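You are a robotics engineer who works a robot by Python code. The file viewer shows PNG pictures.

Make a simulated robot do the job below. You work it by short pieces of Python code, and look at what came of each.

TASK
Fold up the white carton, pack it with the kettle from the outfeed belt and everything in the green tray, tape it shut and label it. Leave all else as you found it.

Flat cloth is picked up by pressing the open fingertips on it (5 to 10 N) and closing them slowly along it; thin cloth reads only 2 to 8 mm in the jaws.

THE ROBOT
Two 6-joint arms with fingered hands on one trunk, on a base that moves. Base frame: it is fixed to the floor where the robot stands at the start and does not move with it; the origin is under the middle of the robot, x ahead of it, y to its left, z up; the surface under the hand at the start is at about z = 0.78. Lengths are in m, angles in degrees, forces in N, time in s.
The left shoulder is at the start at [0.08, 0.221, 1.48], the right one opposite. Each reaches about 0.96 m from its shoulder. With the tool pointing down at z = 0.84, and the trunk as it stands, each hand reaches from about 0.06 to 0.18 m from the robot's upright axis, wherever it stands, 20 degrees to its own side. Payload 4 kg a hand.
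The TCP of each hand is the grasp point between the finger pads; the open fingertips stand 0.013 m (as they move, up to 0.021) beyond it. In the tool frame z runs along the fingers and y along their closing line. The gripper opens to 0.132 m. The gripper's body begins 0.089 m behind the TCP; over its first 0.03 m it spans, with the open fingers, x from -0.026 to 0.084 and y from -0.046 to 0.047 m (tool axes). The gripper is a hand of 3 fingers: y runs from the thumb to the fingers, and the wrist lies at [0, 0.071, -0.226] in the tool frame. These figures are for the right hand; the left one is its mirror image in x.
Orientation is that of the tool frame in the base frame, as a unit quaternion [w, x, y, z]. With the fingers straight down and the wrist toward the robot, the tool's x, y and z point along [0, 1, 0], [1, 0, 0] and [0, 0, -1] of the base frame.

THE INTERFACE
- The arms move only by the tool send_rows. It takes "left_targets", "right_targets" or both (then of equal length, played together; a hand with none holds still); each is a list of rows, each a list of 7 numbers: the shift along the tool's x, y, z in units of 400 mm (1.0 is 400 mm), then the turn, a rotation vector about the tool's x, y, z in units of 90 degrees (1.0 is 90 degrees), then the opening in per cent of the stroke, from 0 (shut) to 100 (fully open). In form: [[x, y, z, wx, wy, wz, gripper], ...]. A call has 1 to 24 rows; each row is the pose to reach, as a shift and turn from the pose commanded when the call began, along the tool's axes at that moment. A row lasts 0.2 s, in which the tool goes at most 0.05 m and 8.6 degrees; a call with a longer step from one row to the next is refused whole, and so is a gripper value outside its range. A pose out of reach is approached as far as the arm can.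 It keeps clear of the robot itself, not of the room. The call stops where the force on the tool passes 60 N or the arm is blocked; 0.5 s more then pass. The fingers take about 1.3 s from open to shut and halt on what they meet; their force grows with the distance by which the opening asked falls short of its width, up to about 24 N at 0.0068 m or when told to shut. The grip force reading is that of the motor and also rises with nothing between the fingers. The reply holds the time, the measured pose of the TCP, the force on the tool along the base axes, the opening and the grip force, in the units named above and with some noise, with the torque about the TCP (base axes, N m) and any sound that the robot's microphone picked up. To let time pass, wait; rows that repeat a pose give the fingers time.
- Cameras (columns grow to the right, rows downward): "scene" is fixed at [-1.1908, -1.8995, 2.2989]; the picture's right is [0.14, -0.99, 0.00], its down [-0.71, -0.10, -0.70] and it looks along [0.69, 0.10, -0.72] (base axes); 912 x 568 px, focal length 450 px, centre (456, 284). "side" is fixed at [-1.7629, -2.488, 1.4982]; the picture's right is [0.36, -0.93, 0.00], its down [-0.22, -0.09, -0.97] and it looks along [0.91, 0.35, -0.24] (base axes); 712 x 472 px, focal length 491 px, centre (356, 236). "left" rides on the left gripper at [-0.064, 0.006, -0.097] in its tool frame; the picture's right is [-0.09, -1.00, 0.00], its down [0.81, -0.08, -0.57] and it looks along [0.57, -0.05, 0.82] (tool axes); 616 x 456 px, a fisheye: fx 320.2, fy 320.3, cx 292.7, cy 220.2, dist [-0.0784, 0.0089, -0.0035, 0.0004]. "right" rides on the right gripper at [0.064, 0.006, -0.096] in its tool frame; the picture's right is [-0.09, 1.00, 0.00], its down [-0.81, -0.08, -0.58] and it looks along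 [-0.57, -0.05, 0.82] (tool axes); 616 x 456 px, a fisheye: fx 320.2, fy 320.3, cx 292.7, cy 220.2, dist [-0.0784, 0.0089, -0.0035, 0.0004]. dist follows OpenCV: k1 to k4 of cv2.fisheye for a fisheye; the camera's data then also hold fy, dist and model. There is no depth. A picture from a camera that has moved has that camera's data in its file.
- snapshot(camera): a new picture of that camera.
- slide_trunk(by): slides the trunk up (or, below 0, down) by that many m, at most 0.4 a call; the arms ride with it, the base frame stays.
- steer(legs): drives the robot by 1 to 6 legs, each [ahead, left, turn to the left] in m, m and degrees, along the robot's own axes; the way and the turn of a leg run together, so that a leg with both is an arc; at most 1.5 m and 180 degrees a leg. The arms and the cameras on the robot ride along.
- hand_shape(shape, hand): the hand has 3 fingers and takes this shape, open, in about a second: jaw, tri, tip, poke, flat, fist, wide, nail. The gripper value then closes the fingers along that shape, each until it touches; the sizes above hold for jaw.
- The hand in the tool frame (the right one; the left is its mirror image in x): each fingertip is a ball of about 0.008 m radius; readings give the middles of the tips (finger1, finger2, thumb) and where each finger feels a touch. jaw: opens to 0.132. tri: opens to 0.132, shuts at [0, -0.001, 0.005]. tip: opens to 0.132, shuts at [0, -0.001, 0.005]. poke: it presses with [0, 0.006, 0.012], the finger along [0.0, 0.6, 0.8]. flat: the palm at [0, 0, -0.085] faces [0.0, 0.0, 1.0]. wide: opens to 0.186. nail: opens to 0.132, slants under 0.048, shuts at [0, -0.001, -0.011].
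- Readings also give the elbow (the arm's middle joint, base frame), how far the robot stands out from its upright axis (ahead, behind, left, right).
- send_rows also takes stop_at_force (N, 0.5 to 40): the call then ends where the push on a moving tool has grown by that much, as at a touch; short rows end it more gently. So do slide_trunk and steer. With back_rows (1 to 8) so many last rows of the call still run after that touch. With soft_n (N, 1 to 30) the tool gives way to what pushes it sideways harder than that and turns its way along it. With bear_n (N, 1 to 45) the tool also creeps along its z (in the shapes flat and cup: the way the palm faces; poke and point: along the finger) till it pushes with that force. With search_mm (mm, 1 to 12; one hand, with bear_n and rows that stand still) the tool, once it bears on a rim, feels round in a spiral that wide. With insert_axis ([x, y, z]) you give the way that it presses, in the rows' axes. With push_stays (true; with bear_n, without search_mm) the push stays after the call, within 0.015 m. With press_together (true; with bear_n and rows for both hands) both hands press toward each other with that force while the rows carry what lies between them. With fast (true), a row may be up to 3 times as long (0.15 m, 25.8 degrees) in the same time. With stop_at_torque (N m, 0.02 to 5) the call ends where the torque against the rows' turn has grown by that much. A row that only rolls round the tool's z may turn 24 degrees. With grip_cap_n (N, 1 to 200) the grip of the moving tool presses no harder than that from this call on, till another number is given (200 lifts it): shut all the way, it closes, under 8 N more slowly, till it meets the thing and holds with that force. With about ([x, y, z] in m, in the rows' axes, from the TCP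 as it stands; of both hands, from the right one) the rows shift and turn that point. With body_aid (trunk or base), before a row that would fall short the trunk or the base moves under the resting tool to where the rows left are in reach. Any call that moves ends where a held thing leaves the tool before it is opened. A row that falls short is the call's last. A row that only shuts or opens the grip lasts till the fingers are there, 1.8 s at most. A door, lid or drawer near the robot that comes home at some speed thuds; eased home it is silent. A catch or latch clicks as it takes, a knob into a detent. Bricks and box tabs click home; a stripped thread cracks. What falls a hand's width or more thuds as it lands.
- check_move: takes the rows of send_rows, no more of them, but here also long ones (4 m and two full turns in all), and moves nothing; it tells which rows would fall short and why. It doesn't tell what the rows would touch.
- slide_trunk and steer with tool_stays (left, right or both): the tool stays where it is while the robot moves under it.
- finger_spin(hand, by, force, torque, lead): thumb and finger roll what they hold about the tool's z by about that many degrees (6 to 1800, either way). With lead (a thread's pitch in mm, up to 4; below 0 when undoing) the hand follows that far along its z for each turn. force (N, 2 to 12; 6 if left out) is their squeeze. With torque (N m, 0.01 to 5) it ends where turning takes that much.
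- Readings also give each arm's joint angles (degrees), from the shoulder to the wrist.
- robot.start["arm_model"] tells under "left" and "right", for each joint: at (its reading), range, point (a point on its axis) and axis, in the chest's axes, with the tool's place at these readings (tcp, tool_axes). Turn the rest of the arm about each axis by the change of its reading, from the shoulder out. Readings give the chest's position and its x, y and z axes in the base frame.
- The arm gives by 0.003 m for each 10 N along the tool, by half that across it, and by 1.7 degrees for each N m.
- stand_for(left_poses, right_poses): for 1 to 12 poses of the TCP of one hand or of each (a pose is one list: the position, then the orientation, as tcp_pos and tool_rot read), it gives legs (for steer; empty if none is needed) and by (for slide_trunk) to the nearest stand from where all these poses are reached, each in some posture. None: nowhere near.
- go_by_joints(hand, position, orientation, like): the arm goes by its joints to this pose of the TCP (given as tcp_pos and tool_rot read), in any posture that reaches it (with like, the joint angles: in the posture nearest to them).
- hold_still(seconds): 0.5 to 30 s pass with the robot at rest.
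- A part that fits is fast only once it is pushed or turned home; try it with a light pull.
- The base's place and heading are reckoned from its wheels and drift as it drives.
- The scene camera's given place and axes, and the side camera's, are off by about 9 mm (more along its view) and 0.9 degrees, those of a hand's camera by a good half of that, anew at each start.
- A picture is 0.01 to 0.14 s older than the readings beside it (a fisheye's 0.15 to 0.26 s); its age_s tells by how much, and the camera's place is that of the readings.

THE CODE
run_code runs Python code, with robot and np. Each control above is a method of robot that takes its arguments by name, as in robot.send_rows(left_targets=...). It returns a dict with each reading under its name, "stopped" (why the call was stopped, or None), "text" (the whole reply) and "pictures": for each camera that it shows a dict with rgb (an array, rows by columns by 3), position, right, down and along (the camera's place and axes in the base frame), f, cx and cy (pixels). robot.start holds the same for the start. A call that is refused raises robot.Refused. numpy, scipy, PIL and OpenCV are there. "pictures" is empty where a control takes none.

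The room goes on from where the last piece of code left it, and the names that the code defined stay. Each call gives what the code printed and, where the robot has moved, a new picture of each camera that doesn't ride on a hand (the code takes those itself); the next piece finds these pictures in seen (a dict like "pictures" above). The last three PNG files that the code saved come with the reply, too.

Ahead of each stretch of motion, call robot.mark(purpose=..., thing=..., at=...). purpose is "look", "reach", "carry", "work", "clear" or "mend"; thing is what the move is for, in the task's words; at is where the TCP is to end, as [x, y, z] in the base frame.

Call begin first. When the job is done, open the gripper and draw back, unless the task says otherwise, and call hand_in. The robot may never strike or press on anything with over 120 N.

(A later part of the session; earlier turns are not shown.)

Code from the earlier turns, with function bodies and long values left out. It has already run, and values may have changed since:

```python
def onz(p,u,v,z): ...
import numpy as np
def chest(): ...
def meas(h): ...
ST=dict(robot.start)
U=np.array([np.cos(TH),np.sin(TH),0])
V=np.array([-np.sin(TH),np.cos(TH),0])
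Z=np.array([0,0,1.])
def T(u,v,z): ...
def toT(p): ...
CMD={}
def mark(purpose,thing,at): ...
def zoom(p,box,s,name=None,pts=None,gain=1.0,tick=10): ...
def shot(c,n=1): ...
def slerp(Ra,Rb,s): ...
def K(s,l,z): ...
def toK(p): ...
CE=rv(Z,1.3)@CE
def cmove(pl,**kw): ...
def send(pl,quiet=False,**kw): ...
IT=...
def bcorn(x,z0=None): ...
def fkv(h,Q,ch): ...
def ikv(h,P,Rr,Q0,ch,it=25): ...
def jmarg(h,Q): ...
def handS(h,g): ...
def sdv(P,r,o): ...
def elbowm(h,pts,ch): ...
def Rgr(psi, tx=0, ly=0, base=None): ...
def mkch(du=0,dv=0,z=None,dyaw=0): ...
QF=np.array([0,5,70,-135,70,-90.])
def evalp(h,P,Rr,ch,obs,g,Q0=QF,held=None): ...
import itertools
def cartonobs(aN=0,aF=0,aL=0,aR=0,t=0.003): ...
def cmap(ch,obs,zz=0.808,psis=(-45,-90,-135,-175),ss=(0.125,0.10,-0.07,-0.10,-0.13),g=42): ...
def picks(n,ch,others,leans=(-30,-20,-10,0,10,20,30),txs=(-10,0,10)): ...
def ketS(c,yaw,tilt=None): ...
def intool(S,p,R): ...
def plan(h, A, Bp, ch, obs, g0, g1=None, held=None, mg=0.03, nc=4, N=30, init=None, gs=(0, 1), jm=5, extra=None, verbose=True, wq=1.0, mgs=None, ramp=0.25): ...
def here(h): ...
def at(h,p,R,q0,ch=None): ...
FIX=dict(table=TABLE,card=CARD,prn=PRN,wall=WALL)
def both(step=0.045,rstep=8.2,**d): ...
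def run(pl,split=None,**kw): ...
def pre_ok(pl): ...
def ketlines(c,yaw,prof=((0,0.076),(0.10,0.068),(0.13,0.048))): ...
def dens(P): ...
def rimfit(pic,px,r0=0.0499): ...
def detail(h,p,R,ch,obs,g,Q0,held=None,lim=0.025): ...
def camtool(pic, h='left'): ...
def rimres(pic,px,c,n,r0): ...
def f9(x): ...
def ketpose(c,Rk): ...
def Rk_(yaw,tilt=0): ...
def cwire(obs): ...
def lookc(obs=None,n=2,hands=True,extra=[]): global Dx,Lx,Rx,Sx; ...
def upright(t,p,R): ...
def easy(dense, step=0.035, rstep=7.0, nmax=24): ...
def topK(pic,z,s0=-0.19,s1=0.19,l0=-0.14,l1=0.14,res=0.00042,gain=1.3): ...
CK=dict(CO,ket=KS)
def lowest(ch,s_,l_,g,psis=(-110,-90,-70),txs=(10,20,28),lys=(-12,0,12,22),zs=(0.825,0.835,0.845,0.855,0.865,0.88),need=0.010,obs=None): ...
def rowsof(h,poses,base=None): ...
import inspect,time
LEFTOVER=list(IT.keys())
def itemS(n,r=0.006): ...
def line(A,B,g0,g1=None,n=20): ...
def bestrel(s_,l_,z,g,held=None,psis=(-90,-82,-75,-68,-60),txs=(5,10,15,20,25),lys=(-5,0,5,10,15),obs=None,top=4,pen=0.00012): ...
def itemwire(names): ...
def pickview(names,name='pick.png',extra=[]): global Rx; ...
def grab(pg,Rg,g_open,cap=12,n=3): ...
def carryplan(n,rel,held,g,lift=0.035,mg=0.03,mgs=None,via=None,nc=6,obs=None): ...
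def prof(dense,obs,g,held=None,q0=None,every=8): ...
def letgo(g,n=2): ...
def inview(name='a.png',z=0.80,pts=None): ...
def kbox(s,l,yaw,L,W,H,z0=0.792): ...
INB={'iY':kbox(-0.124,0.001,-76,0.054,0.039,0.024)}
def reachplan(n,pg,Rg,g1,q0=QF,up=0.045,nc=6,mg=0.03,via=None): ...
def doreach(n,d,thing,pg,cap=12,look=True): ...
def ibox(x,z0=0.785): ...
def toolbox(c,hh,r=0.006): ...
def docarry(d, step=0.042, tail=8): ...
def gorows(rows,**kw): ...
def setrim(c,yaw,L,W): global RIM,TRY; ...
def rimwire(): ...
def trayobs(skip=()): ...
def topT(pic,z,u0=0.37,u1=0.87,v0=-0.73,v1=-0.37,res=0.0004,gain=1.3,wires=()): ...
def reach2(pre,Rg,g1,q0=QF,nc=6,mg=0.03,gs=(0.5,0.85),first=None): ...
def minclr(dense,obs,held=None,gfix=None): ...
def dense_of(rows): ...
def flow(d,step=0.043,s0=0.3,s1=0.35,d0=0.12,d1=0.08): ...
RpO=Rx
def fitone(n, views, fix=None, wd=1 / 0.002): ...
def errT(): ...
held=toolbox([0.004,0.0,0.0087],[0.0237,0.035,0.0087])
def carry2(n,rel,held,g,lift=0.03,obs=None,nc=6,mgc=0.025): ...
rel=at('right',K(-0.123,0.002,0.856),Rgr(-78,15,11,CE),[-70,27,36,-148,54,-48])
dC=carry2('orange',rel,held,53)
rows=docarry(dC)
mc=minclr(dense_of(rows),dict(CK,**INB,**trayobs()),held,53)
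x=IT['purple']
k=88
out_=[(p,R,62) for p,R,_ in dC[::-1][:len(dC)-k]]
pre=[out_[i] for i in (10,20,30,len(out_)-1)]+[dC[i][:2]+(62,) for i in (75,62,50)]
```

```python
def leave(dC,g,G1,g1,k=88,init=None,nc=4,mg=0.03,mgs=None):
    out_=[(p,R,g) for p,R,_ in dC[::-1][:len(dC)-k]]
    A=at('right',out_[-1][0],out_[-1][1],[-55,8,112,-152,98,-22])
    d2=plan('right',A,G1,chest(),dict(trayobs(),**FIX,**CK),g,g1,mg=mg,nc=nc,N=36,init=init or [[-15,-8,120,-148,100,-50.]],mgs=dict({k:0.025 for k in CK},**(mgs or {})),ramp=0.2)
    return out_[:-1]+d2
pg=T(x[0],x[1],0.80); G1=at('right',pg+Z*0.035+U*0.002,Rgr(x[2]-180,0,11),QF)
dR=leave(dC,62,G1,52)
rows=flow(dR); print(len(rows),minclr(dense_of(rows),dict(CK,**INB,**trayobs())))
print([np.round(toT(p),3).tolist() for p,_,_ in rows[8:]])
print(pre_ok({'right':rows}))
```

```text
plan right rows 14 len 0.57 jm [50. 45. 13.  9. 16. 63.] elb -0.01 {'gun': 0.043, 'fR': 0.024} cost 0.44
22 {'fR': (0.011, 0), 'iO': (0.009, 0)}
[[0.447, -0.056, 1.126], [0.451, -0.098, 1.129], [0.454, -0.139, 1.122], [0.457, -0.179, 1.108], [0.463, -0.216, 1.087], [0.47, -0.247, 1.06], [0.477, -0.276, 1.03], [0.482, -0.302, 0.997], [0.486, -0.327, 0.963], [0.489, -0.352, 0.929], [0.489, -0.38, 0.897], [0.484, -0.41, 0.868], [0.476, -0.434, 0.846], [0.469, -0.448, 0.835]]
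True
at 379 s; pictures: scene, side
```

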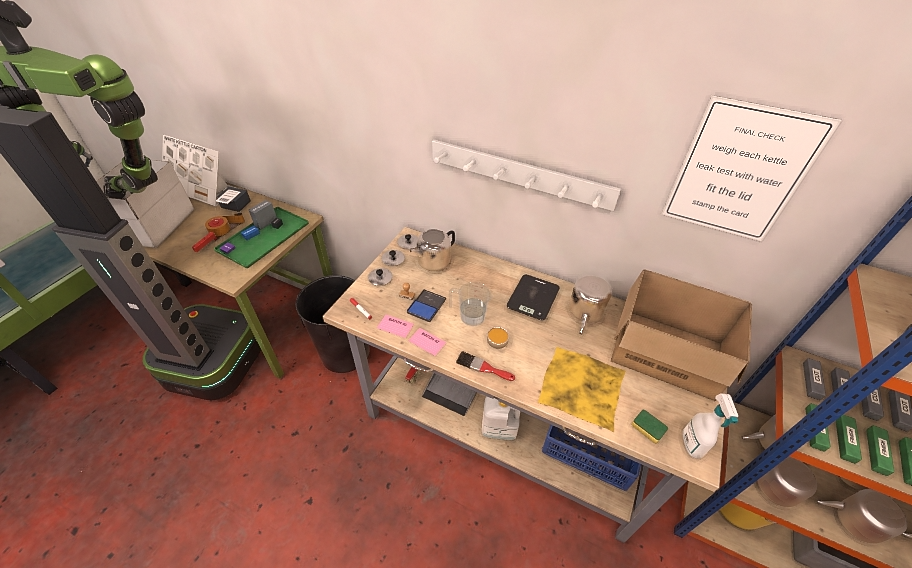

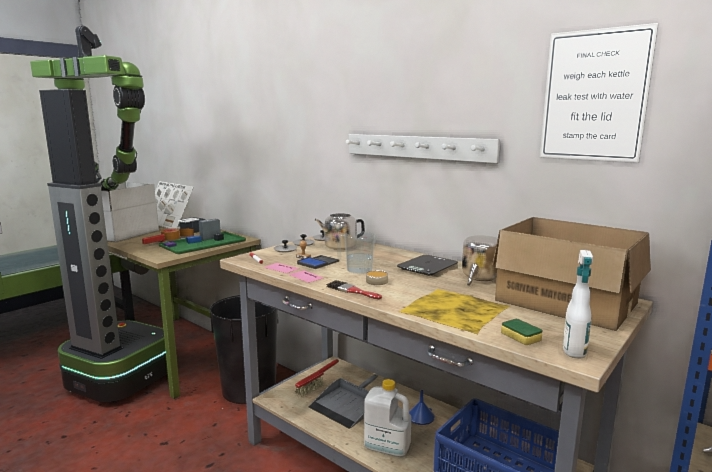

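```python
mark('reach','purple lid seal box in the green tray',pg)
r=gorows(rows); time.sleep(0.3)
Rx=shot('right',2); RpP=Rx; zoom(Rx,(60,40,480,340),3.6,'a.png',pts=itemwire(LEFTOVER)+rimwire(),tick=10)
```

```text
t 384.0 stopped: None
  right T [ 0.4696 -0.447   0.8361] F(T) [ 1.  -0.2  0. ] tq [-0.02  0.    0.01] w 0.0696 gf 0.2 q [  33.  -22.   90. -145.   91. -108.] err [1.  0.9 1.1] 0.2
   | right joints allow a turn about the tool's z of: [20.0, -60.0]
at 384 s; pictures: scene, side, a.png
```

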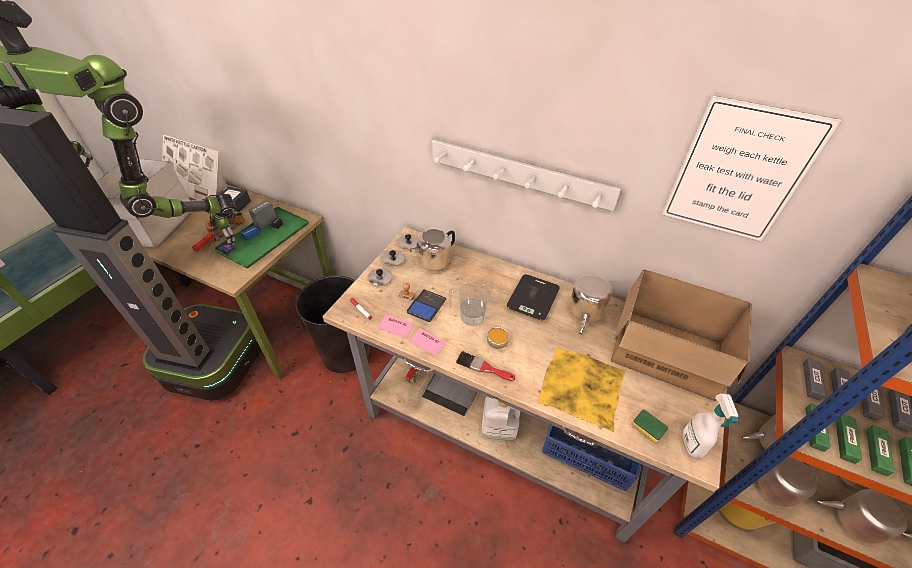

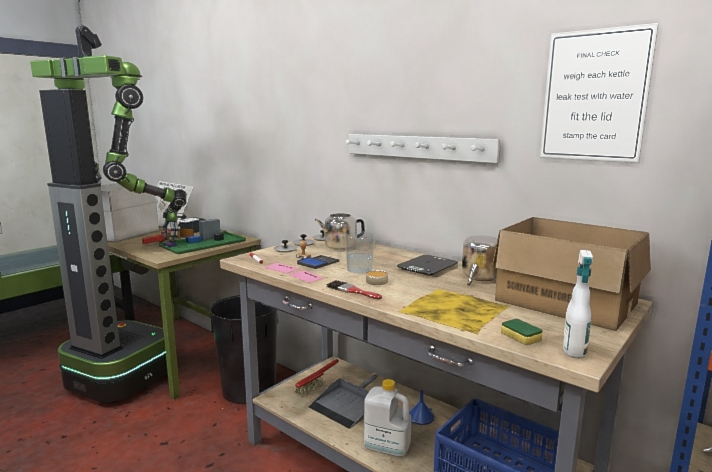

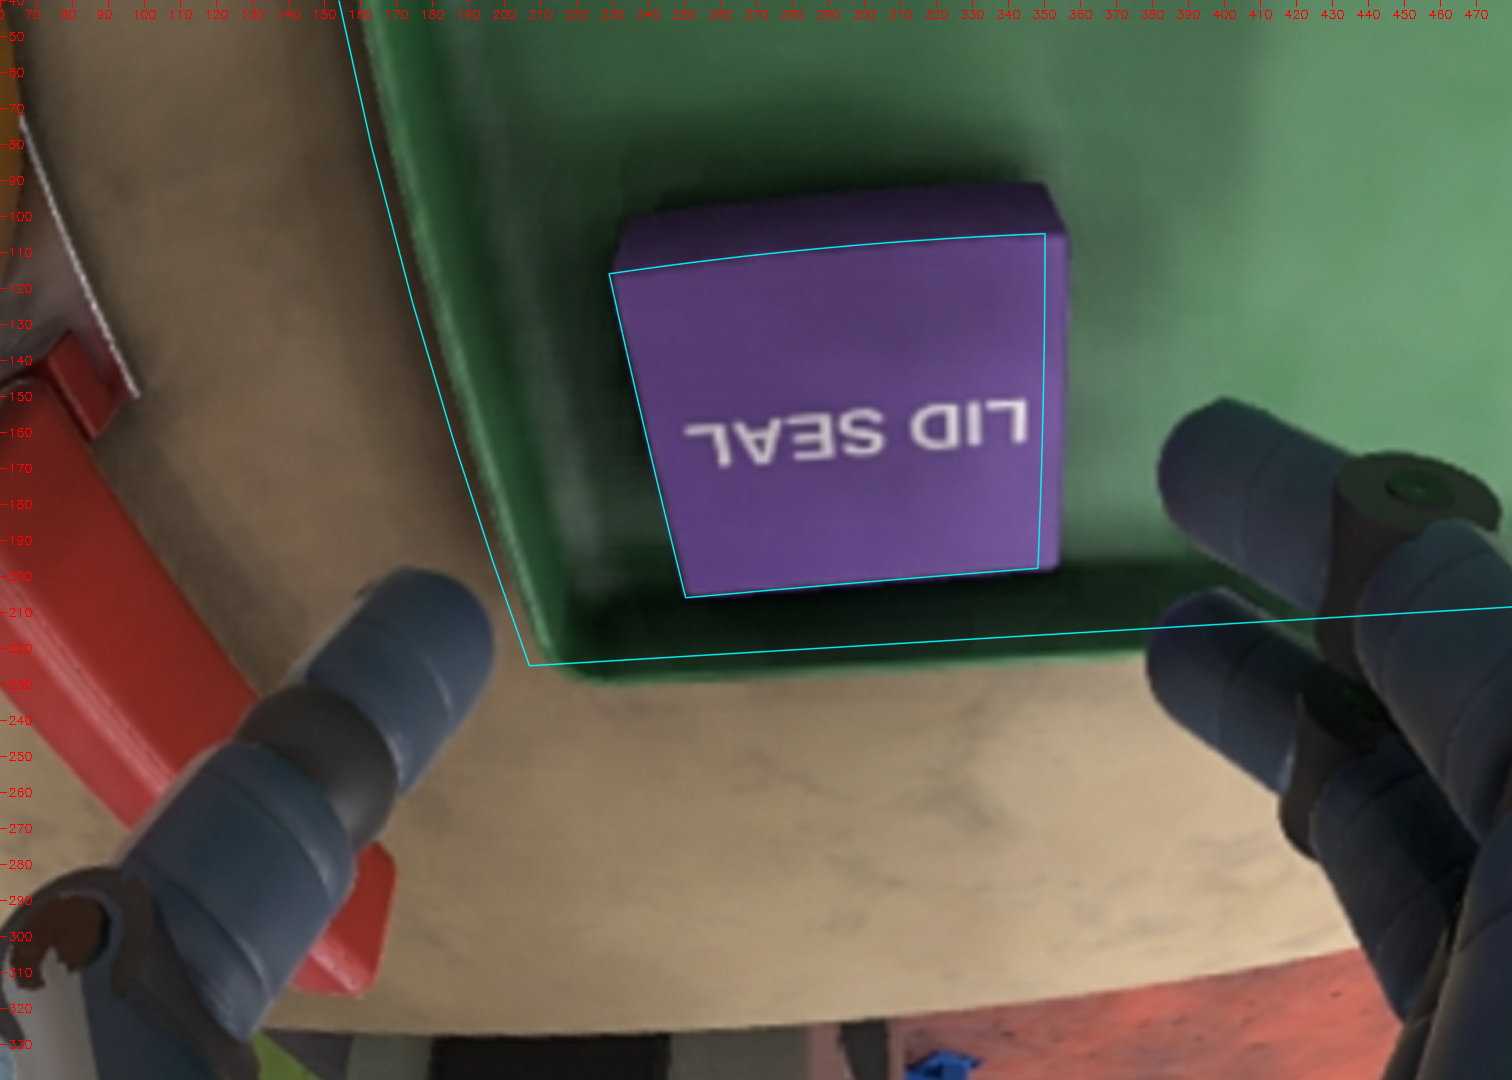

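```python
fitone('purple',[(RpP,[(229.5,116),(357,105),(354.5,197.5),(250.5,206)],[(236,101),(350,91)]),(RpO,[(291,355),(252,371),(325,374)],[(291,343),(251,359),(325,362)])],wd=1/0.006)
fitone('purple',[(RpP,[(229.5,116),(357,105),(354.5,197.5),(250.5,206)],[(236,101),(350,91)])],wd=1/0.01)
x=IT['purple']; Rg=Rgr(x[2]-180,0,0); c=T(x[0],x[1],0.8)
for zz in (0.797,0.80):
  print(zz,[((onz(RpP,*uv,zz)-c)@Rg).round(4)[:2].tolist() for uv in [(175,80),(185.5,130),(196,160),(206,195),(213,218)]],'outer',[((onz(RpP,*uv,zz)-c)@Rg).round(4)[:2].tolist() for uv in [(170,80),(181.5,130),(191.5,160)]])
print('wall foot',[((onz(RpP,*uv,0.785)-c)@Rg).round(4)[:2].tolist() for uv in [(191,80),(202,130),(210,165)]])
print([ (k,np.round(v,4).tolist()) for k,v in zip(range(100),handS('right',52)[0]) if k<22], handS('right',52)[1][:22])
```

```text
purple [ 0.4675 -0.4495 83.4727  0.0514  0.0513  0.0155] rms 0.86
purple [ 0.4673 -0.4496 83.4039  0.0518  0.0515  0.0154] rms 0.44
0.797 [[0.0457, -0.0463], [0.0209, -0.048], [0.0039, -0.0475], [-0.0184, -0.0485], [-0.0354, -0.0493]] outer [[0.0462, -0.0485], [0.0212, -0.0499], [0.0043, -0.0497]]
0.8 [[0.0466, -0.0451], [0.0224, -0.0468], [0.0059, -0.0463], [-0.0158, -0.0473], [-0.0324, -0.048]] outer [[0.0471, -0.0472], [0.0228, -0.0486], [0.0063, -0.0485]]
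wall foot [[0.04, -0.0437], [0.0129, -0.0447], [-0.0085, -0.0458]]
[(0, [0.0, -0.0427, 0.0045]), (1, [0.0, -0.0454, -0.0049]), (2, [0.0, -0.0481, -0.0143]), (3, [0.0, -0.0555, -0.0261]), (4, [0.0, -0.0629, -0.038]), (5, [0.0, -0.0454, -0.0665]), (6, [0.0, -0.028, -0.095]), (7, [0.012, 0.0427, 0.0045]), (8, [0.012, 0.0454, -0.0049]), (9, [0.012, 0.0481, -0.0143]), (10, [0.012, 0.0555, -0.0261]), (11, [0.012, 0.0629, -0.038]), (12, [0.012, 0.0454, -0.0665]), (13, [0.012, 0.028, -0.095]), (14, [-0.012, 0.0427, 0.0045]), (15, [-0.012, 0.0454, -0.0049]), (16, [-0.012, 0.0481, -0.0143]), (17, [-0.012, 0.0555, -0.0261]), (18, [-0.012, 0.0629, -0.038]), (19, [-0.012, 0.0454, -0.0665]), (20, [-0.012, 0.028, -0.095]), (21, [0.0, -0.018, -0.115])] [0.0085 0.0088 0.009  0.0105 0.012  0.0125 0.013  0.0085 0.0088 0.009  0.0105 0.012  0.0125 0.013  0.0085 0.0088 0.009  0.0105 0.012  0.0125 0.013  0.029 ]
at 384 s; pictures: none, as the robot has not moved
```

```python
pm,Rm=meas('right'); tp=np.array(ST['right_fingertips']); print(tp)
W=[]
for t_ in tp:
    c_=pm+Rm@t_; d=c_-np.array(RpP['position']); d/=np.linalg.norm(d); a=np.cross(d,[0,0,1.]); a/=np.linalg.norm(a); b=np.cross(d,a)
    W.append(np.array([c_+0.008*(a*np.cos(t)+b*np.sin(t)) for t in np.linspace(0,2*np.pi,25)]))
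zoom(RpP,(130,130,450,270),5,'a.png',pts=W,tick=10)
```

```text
[[ 0.0123  0.0428  0.0056]
 [-0.012   0.0431  0.0053]
 [ 0.     -0.0437  0.004 ]]
at 384 s; pictures: a.png
```

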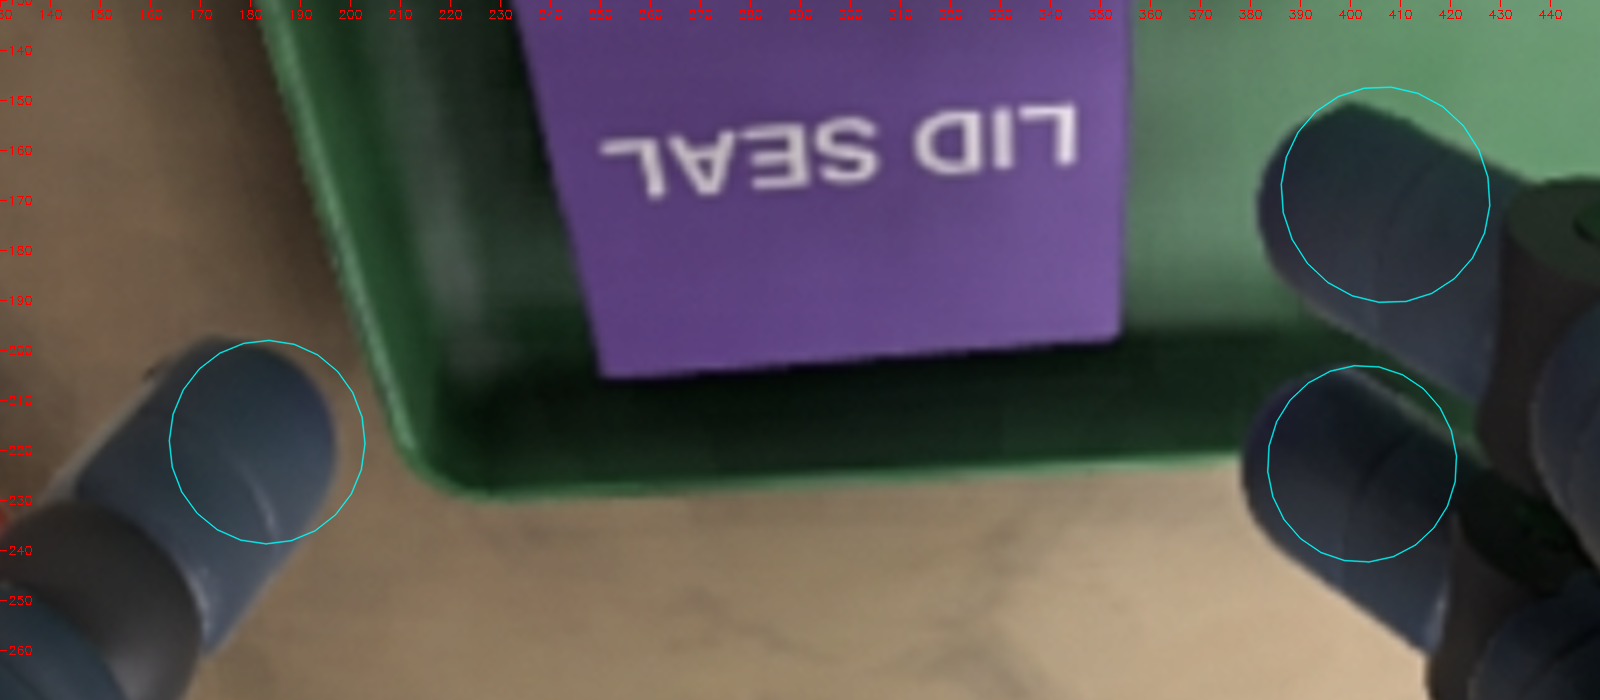

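```python
Rg=Rgr(x[2]-180,0,5); R0_=Rgr(x[2]-180,0,0); pg=T(x[0],x[1],0.801)+R0_[:,1]*0.0062+R0_[:,0]*0.002
e=errT()*[1,1,0]; print(e); pg_=pg-e*0.6
p0,R0=CMD['right']; mid=pg_+Z*0.016
r=send({'right':[(p0+(mid-p0)*[0.8,0.8,0.5],slerp(R0,Rg,0.6),46),(mid,Rg,46)]})
d_=(meas('right')[0]-pg)@R0_; print('off',d_.round(4),ST['right_fingertips'])
if not r['bad']:
    pg_=pg_-R0_[:,1]*d_[1]*0.7
    r=send({'right':[(pg_+Z*0.008,Rg,46),(pg_,Rg,46)]},stop_at_force=3)
    print('off',((meas('right')[0]-pg)@R0_).round(4))
    if not r['bad']:
        r=send({'right':[(pg_,Rg,0)]},grip_cap_n=12); print(r['right_fingertips'])
time.sleep(0.3); pickview(LEFTOVER)
```

```text
[0.0012 0.0006 0.    ]
t 384.9 stopped: None
  right T [ 0.469  -0.4572  0.8186] F(T) [-0.8 -0.   0.5] tq [-0.01 -0.   -0.04] w 0.0595 gf 0.1 q [  38.  -23.   88. -145.   87. -118.] err [ 1.1 -0.6  1.6] 0.3
   | right joints allow a turn about the tool's z of: [10.0, -50.0]
off [ 0.0006  0.0011 -0.0176] [[0.0132, 0.0376, 0.0045], [-0.0122, 0.0383, 0.0052], [-0.0002, -0.0394, 0.0044]]
t 386.2 stopped: None
  right T [ 0.4682 -0.4567  0.803 ] F(T) [-0.2 -1.2  0.1] tq [ 0.01  0.   -0.01] w 0.0604 gf 0.0 q [  38.  -22.   84. -145.   84. -119.] err [ 0.2 -0.9  2. ] 0.3
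   | right joints allow a turn about the tool's z of: [20.0, -50.0]
off [-0.0002  0.0007 -0.002 ]
t 387.6 stopped: None
  right T [ 0.468  -0.4564  0.803 ] F(T) [ 0.3  0.1 -0.5] tq [-0.    0.01 -0.01] w 0.0475 gf 12.2 q [  38.  -22.   84. -145.   84. -119.] err [-0.  -0.6  2. ] 0.3
   | left_mean force: [-0.01, 0.04, -0.11]
   | right_mean force: [-0.1, -0.14, 0.29]
   | right_touch: [[0.0112, 0.0258, 0.0051], [-0.0111, 0.0262, 0.0055], [0.0006, -0.0254, 0.0043]]
   | right joints allow a turn about the tool's z of: [20.0, -50.0]
[[0.0123, 0.0324, 0.0056], [-0.0122, 0.0325, 0.005], [-0.0001, -0.0327, 0.0049]]
at 388 s; pictures: scene, side, pick.png
```

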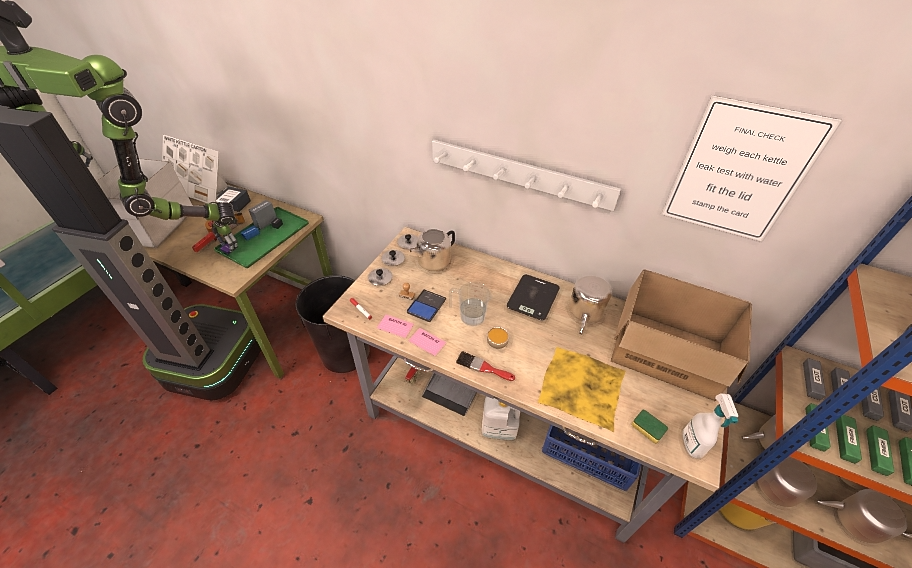

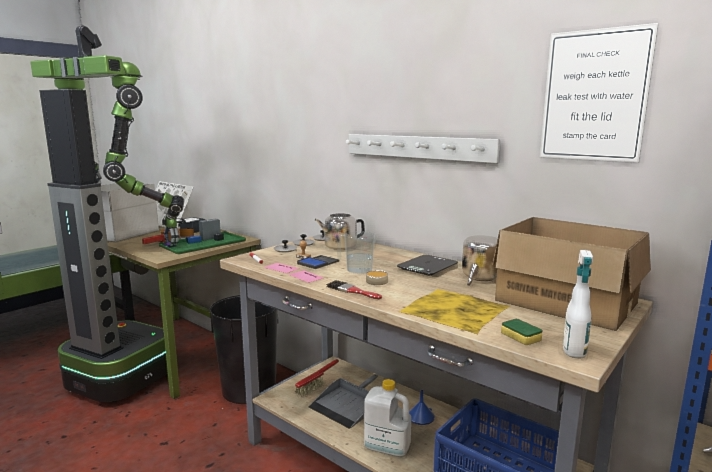

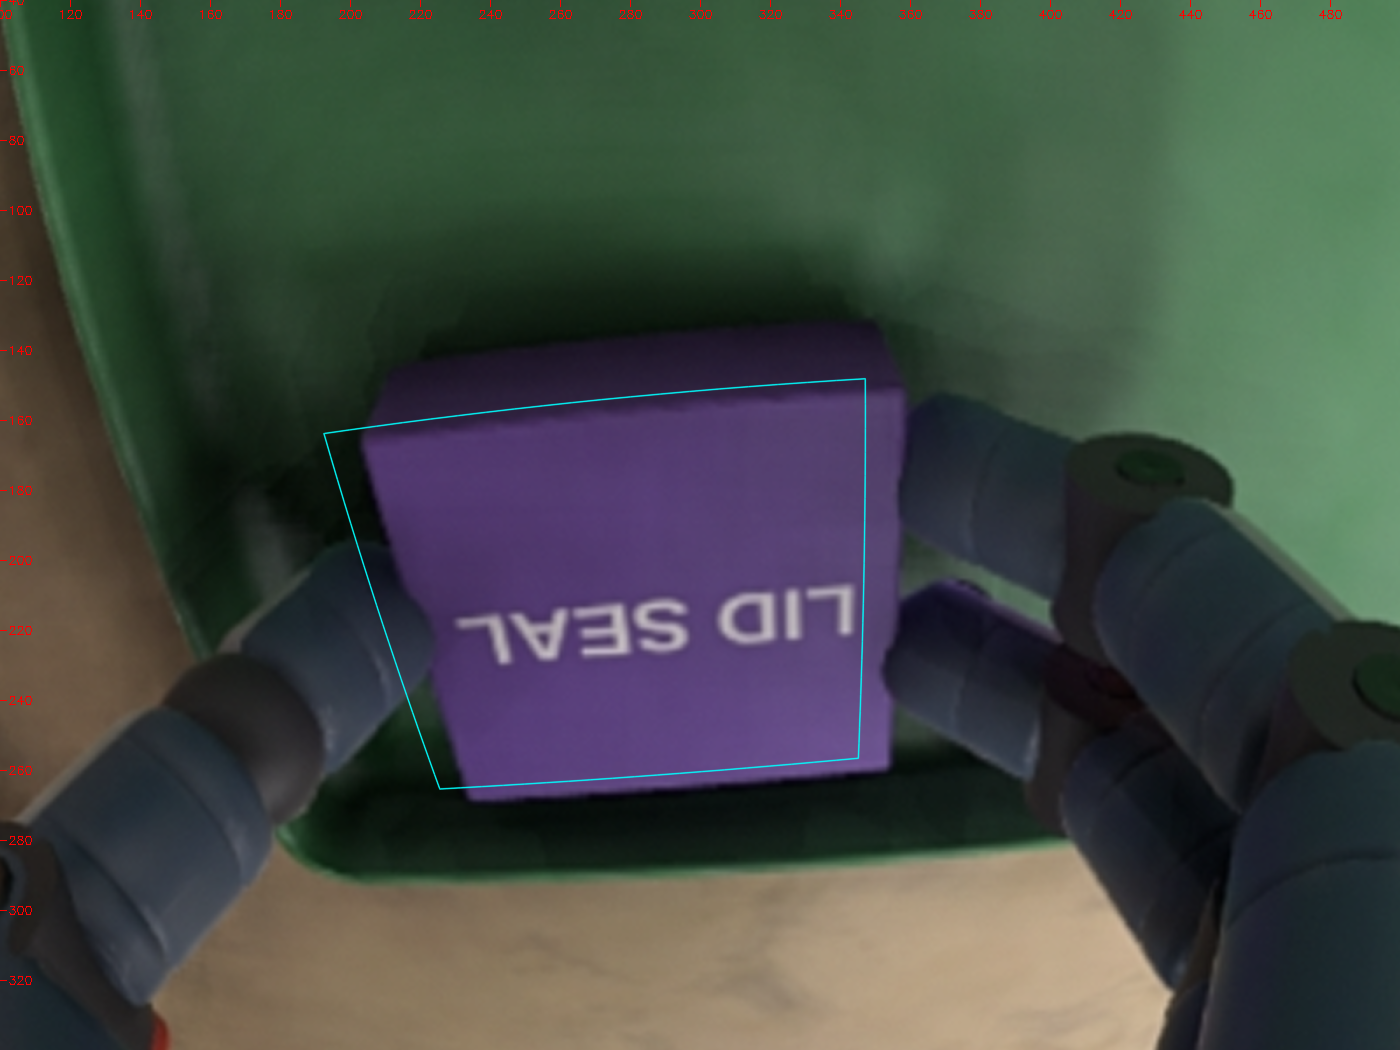

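```python
LEFTOVER.remove('purple')
held=toolbox([-0.002,0.0,0.0105],[0.026,0.026,0.008])
rel=at('right',K(-0.120,0.0,0.869),Rgr(-80,14,8,CE),[-70,27,36,-148,54,-48])
print(detail('right',rel[0],rel[1],chest(),dict(CK,**INB),48,rel[2],held=held))
ch=chest(); A=here('right'); A1=at('right',A[0]+Z*0.03+U*0.004,Rgr(x[2]-180,0,10),A[2])
via=[np.array([-15,-8,120,-148,100,-50.]),np.array([-55,8,112,-152,98,-22.]),np.array([-67,13,87,-157,83,-34.])]
d=plan('right',A1,rel,ch,dict(trayobs(),**FIX,**CK),40,40,held=held,mg=0.03,nc=6,N=44,init=via,mgs={k:0.025 for k in CK},ramp=0.15)
dC=line(A,A1,0,0,8)[:-1]+[(p,R,0) for p,R,_ in d]
rows=docarry(dC); mc=minclr(dense_of(rows),dict(CK,**INB,**trayobs()),held,40); print(len(rows),mc)
print([np.round(toK(p),3).tolist() for p,_,_ in rows])
if all(v[0]>0.001 for k,v in mc.items() if k[0] not in 'r'):
    mark('carry','purple lid seal box into the carton',rel[0])
    r=gorows(rows); time.sleep(0.3)
    Rx=shot('right',2); inview(z=0.835)
```

```text
({'cN': (0.007, 45), 'fN': (0.021, 21), 'fR': (0.011, 35), 'iY': (0.021, 57), 'iR': (0.023, 57), 'iO': (0.004, 57)}, [-71.0, 16.0, 58.0, -157.0, 57.0, -38.0], 0.0)
 plan right rows 19 len 0.82 jm [36. 45. 25.  7.  5. 61.] elb -0.011 {'cN': 0.025, 'cL': 0.031, 'fN': 0.039, 'fL': 0.032, 'fR': 0.025, 'ket': 0.042} cost 0.51
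23 {'cN': (0.007, 114), 'fR': (0.011, 114), 'iO': (0.004, 114), 'r1': (0.008, 0), 'r2': (0.012, 0)}
[[-0.112, -0.479, 0.823], [-0.1, -0.461, 0.852], [-0.087, -0.434, 0.88], [-0.076, -0.406, 0.907], [-0.067, -0.376, 0.934], [-0.06, -0.346, 0.961], [-0.054, -0.316, 0.988], [-0.049, -0.288, 1.017], [-0.046, -0.259, 1.047], [-0.044, -0.231, 1.076], [-0.043, -0.201, 1.104], [-0.043, -0.167, 1.126], [-0.045, -0.127, 1.134], [-0.048, -0.087, 1.127], [-0.054, -0.053, 1.105], [-0.063, -0.029, 1.073], [-0.071, -0.014, 1.036], [-0.08, -0.006, 0.997], [-0.09, -0.001, 0.957], [-0.1, 0.001, 0.925], [-0.109, 0.001, 0.901], [-0.115, 0.001, 0.882], [-0.12, 0.0, 0.869]]
t 392.6 stopped: None
  right T [0.3524 0.0066 0.8704] F(T) [ 0.6 -0.3  0.5] tq [-0.04 -0.    0.  ] w 0.0472 gf 11.8 q [ -71.   16.   59. -157.   58.  -38.] err [ 1.4 -1.3  1.4] 0.3
   | right_touch: [[0.0121, 0.0263, 0.0052], [-0.0112, 0.0255, 0.0052], [-0.0003, -0.0258, 0.0042]]
   | right joints allow a turn about the tool's z of: [10.0, -60.0]
at 393 s; pictures: scene, side, a.png
```

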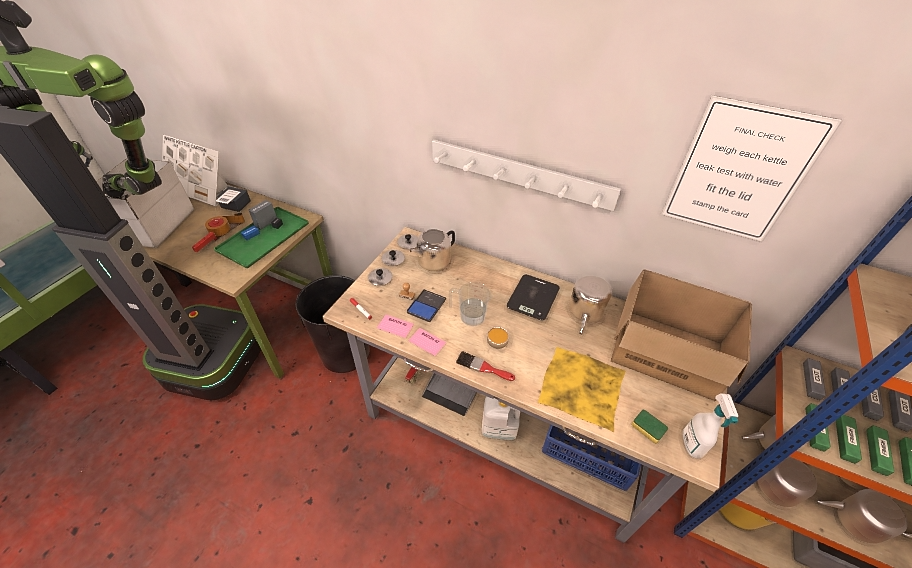

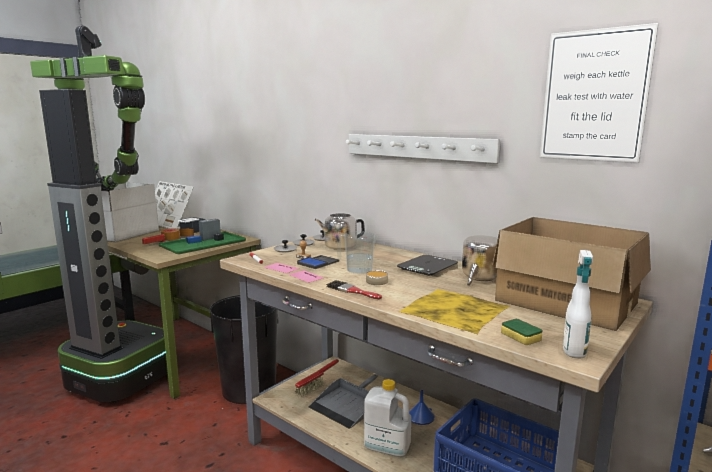

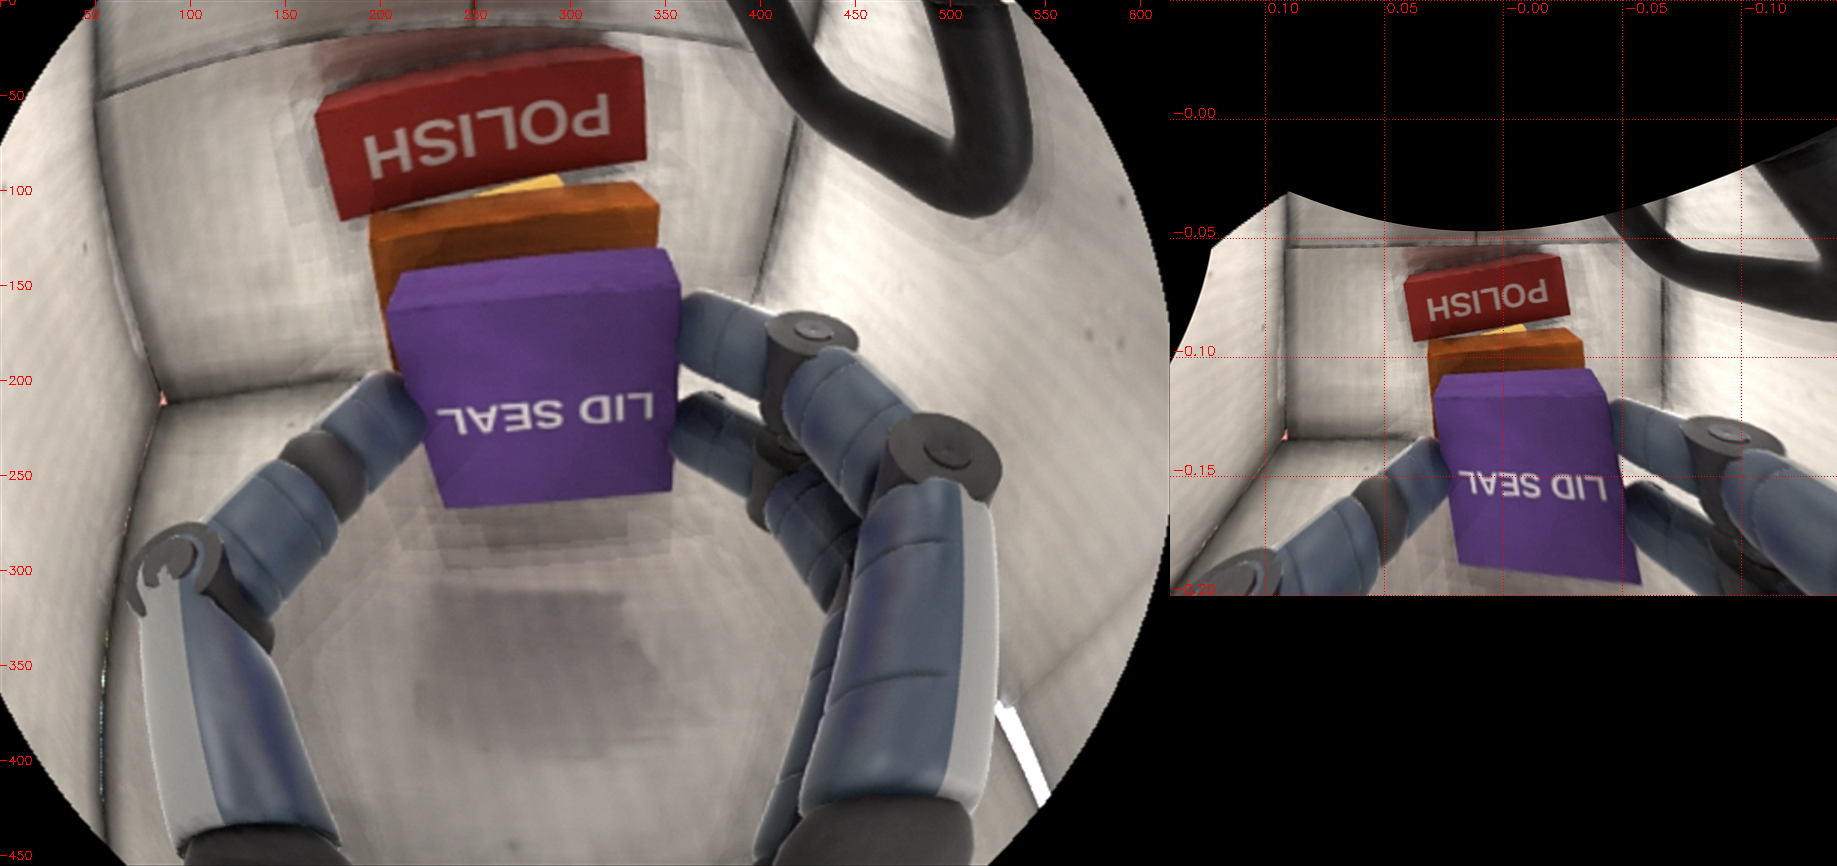

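```python
r=letgo(48,1); time.sleep(0.3)
Rx=shot('right',2); inview(z=0.852)
IT['lid'][:3]=[0.713,-0.481,-12.3]; IT['lid'][5]=0.112
zoom(RpO,(0,0,616,456),2.0,'b.png',pts=itemwire(LEFTOVER)+[np.vstack([bcorn(IT['lid'])[1],bcorn(IT['lid'])[1][:1]])],tick=20,gain=1.6)
x=IT['black']
for ly in (0,5,10):
    print(ly,detail('right',T(x[0],x[1],0.815),Rgr(x[2]-180,0,ly),chest(),dict(trayobs(['black']),**FIX,**CK),48,QF,lim=0.04))
```

```text
t 393.7 stopped: None
  right T [0.3525 0.0068 0.8706] F(T) [0.5 0.2 0.8] tq [-0.   -0.03  0.03] w 0.0625 gf 0.1 q [ -71.   16.   60. -157.   58.  -38.] err [ 1.5 -1.2  1.6] 0.3
   | left_mean force: [-0.02, 0.1, -0.07]
   | right_mean force: [0.01, 0.09, -0.14]
   | right joints allow a turn about the tool's z of: [10.0, -60.0]
heard None
0 ({'lid': (0.024, 5), 'table': (0.022, 0)}, [29.0, 2.0, 65.0, -153.0, 32.0, -41.0], 0.0)
5 ({'lid': (0.028, 0), 'table': (0.021, 7)}, [32.0, 3.0, 63.0, -145.0, 36.0, -47.0], 0.0)
10 ({'lid': (0.027, 0), 'table': (0.02, 7)}, [35.0, 5.0, 60.0, -139.0, 39.0, -51.0], 0.0)
at 394 s; pictures: scene, side, a.png, b.png
```

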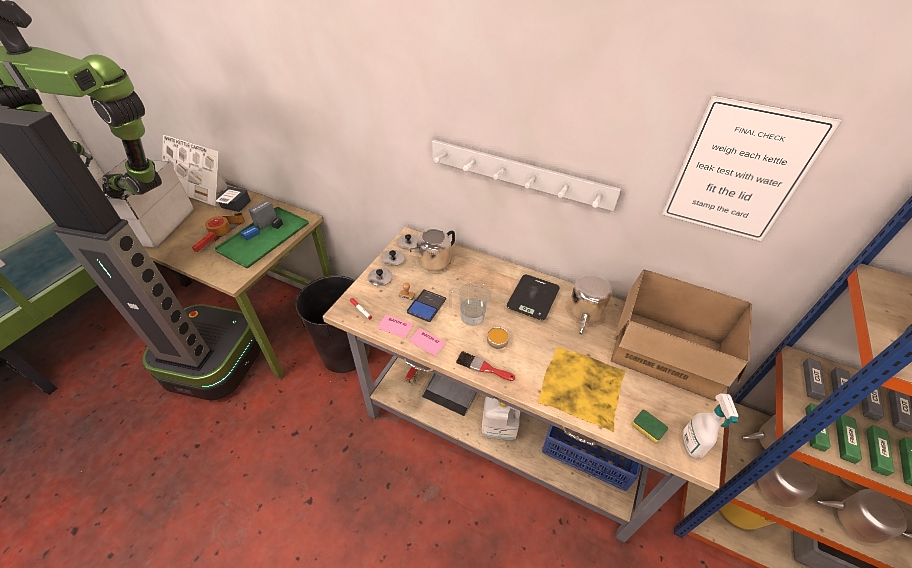

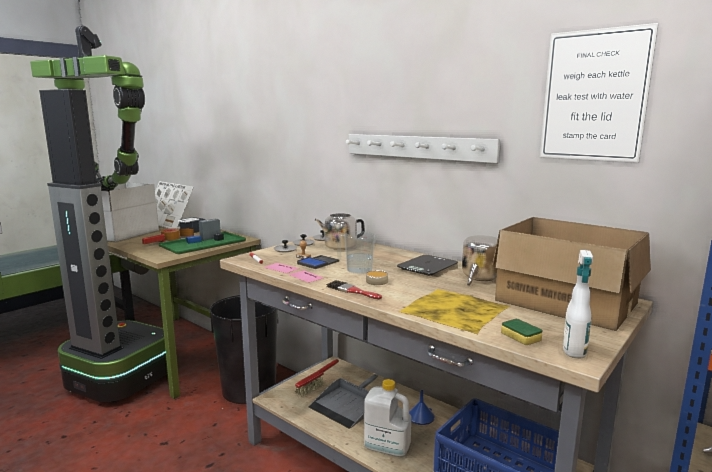

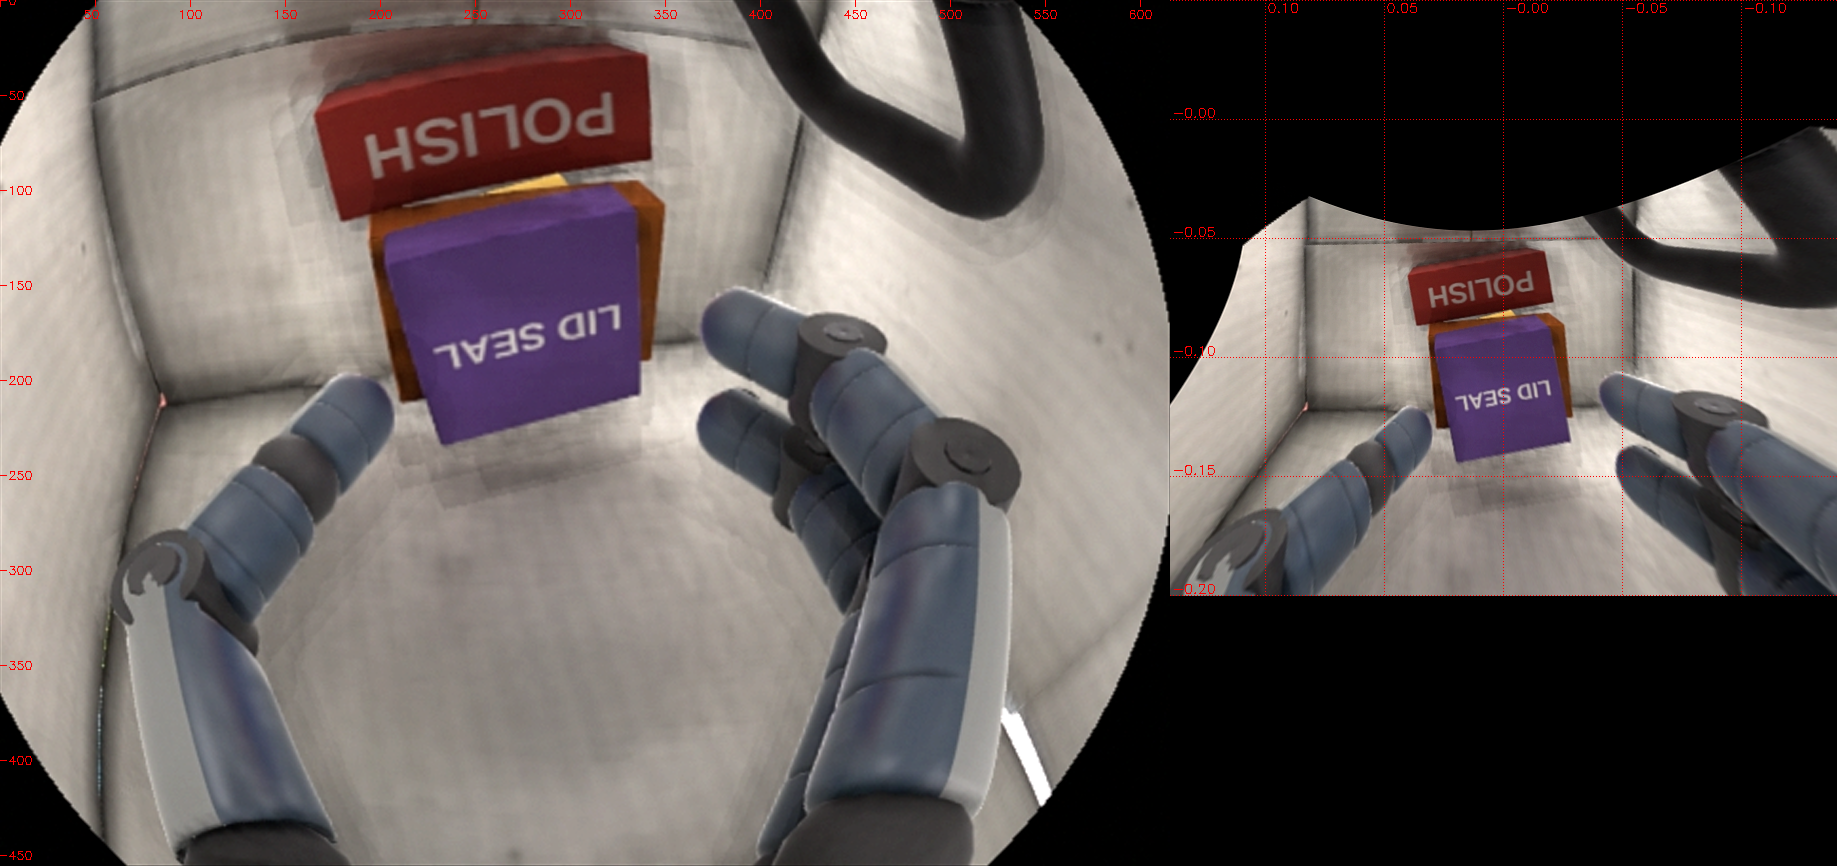

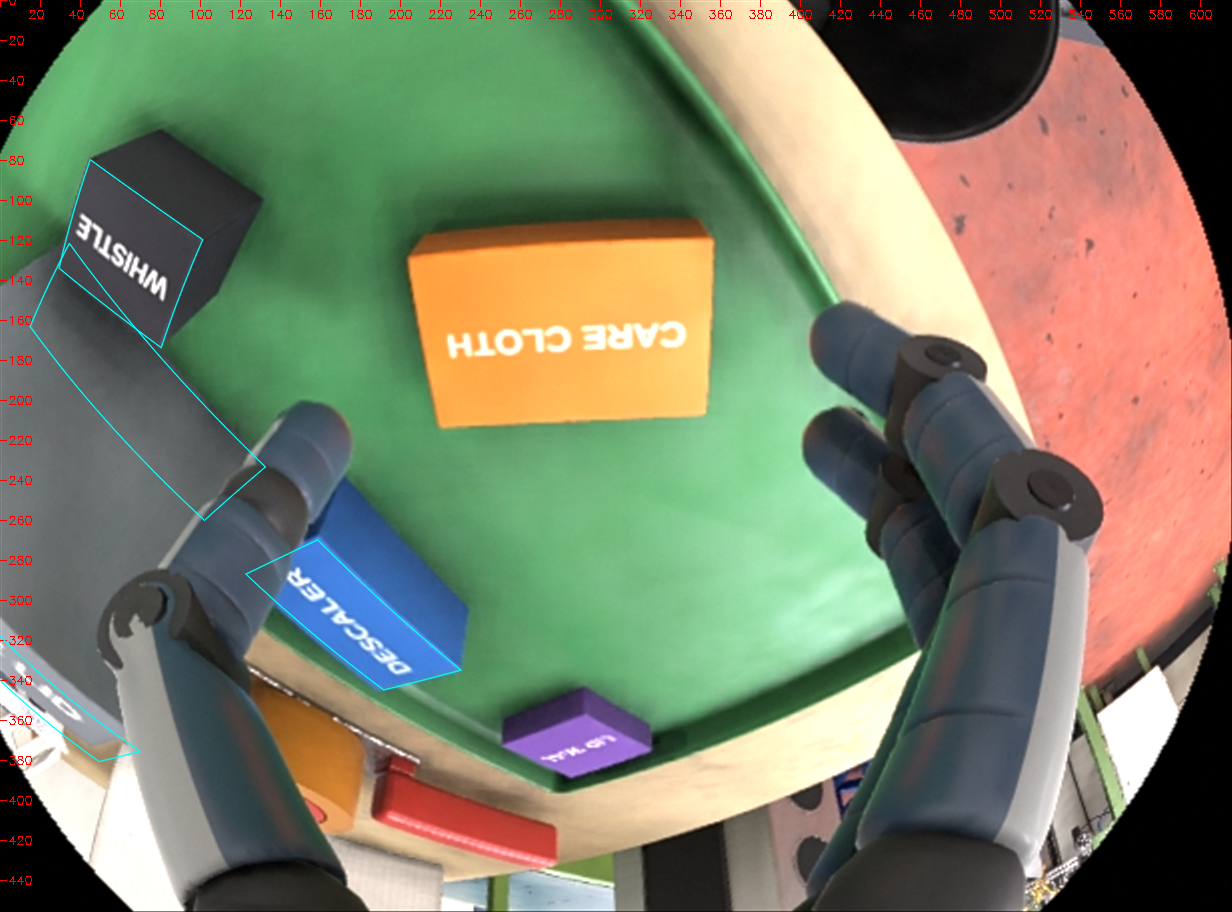

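```python
INB['iP']=kbox(-0.115,0.0,-81,0.052,0.052,0.0155,z0=0.837)
Rg=Rgr(x[2]-180,0,3); pg=T(x[0],x[1],0.8145)+Rgr(-133,0,0)[:,1]*0.0024
G1=at('right',pg+Z*0.05-V*0.004,Rg,[30,2,65,-150,33,-43]); G0_=at('right',pg,Rg,G1[2])
dR=leave(dC,48,G1,50,init=[[-15,-2,115,-148,90,-45.],[20,0,95,-148,60,-45.]],nc=5,mgs={'lid':0.03})+line(G1,G0_,50,50,8)[1:]
rows=flow(dR); mc=minclr(dense_of(rows),dict(CK,**INB,**trayobs(),**FIX)); print(len(rows),mc)
print([np.round(toT(p),3).tolist() for p,_,_ in rows[8:]])
if all(v[0]>0.004 for v in mc.values()) and mc.get('lid',(1,))[0]>0.015:
    mark('reach','black whistle box in the green tray',pg)
    r=gorows(rows); time.sleep(0.3); pickview(LEFTOVER); RpK=Rx
```

```text
plan right rows 18 len 0.77 jm [ 47.  60.  28.  11.  13. 124.] elb 0.048 {'lid': 0.029, 'fR': 0.027} cost 0.14
27 {'fR': (0.014, 0), 'iO': (0.013, 0), 'iP': (0.005, 0), 'black': (0.009, 132)}
[[0.482, -0.057, 1.123], [0.51, -0.088, 1.125], [0.536, -0.121, 1.12], [0.56, -0.154, 1.112], [0.582, -0.188, 1.1], [0.603, -0.222, 1.086], [0.622, -0.256, 1.071], [0.639, -0.291, 1.055], [0.657, -0.326, 1.039], [0.675, -0.361, 1.024], [0.692, -0.397, 1.01], [0.707, -0.433, 0.995], [0.721, -0.469, 0.979], [0.731, -0.504, 0.96], [0.737, -0.536, 0.938], [0.735, -0.559, 0.905], [0.72, -0.561, 0.866], [0.719, -0.558, 0.834], [0.719, -0.557, 0.814]]
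t 400.3 stopped: None
  right T [ 0.7188 -0.5604  0.8161] F(T) [-0.3  0.3  0. ] tq [ 0.01  0.   -0.03] w 0.0649 gf 0.1 q [  32.    2.   65. -148.   35.  -45.] err [ 0.2 -3.7  1.6] 0.3
   | right joints allow a turn about the tool's z of: [10.0, -120.0]
at 400 s; pictures: scene, side, pick.png
```

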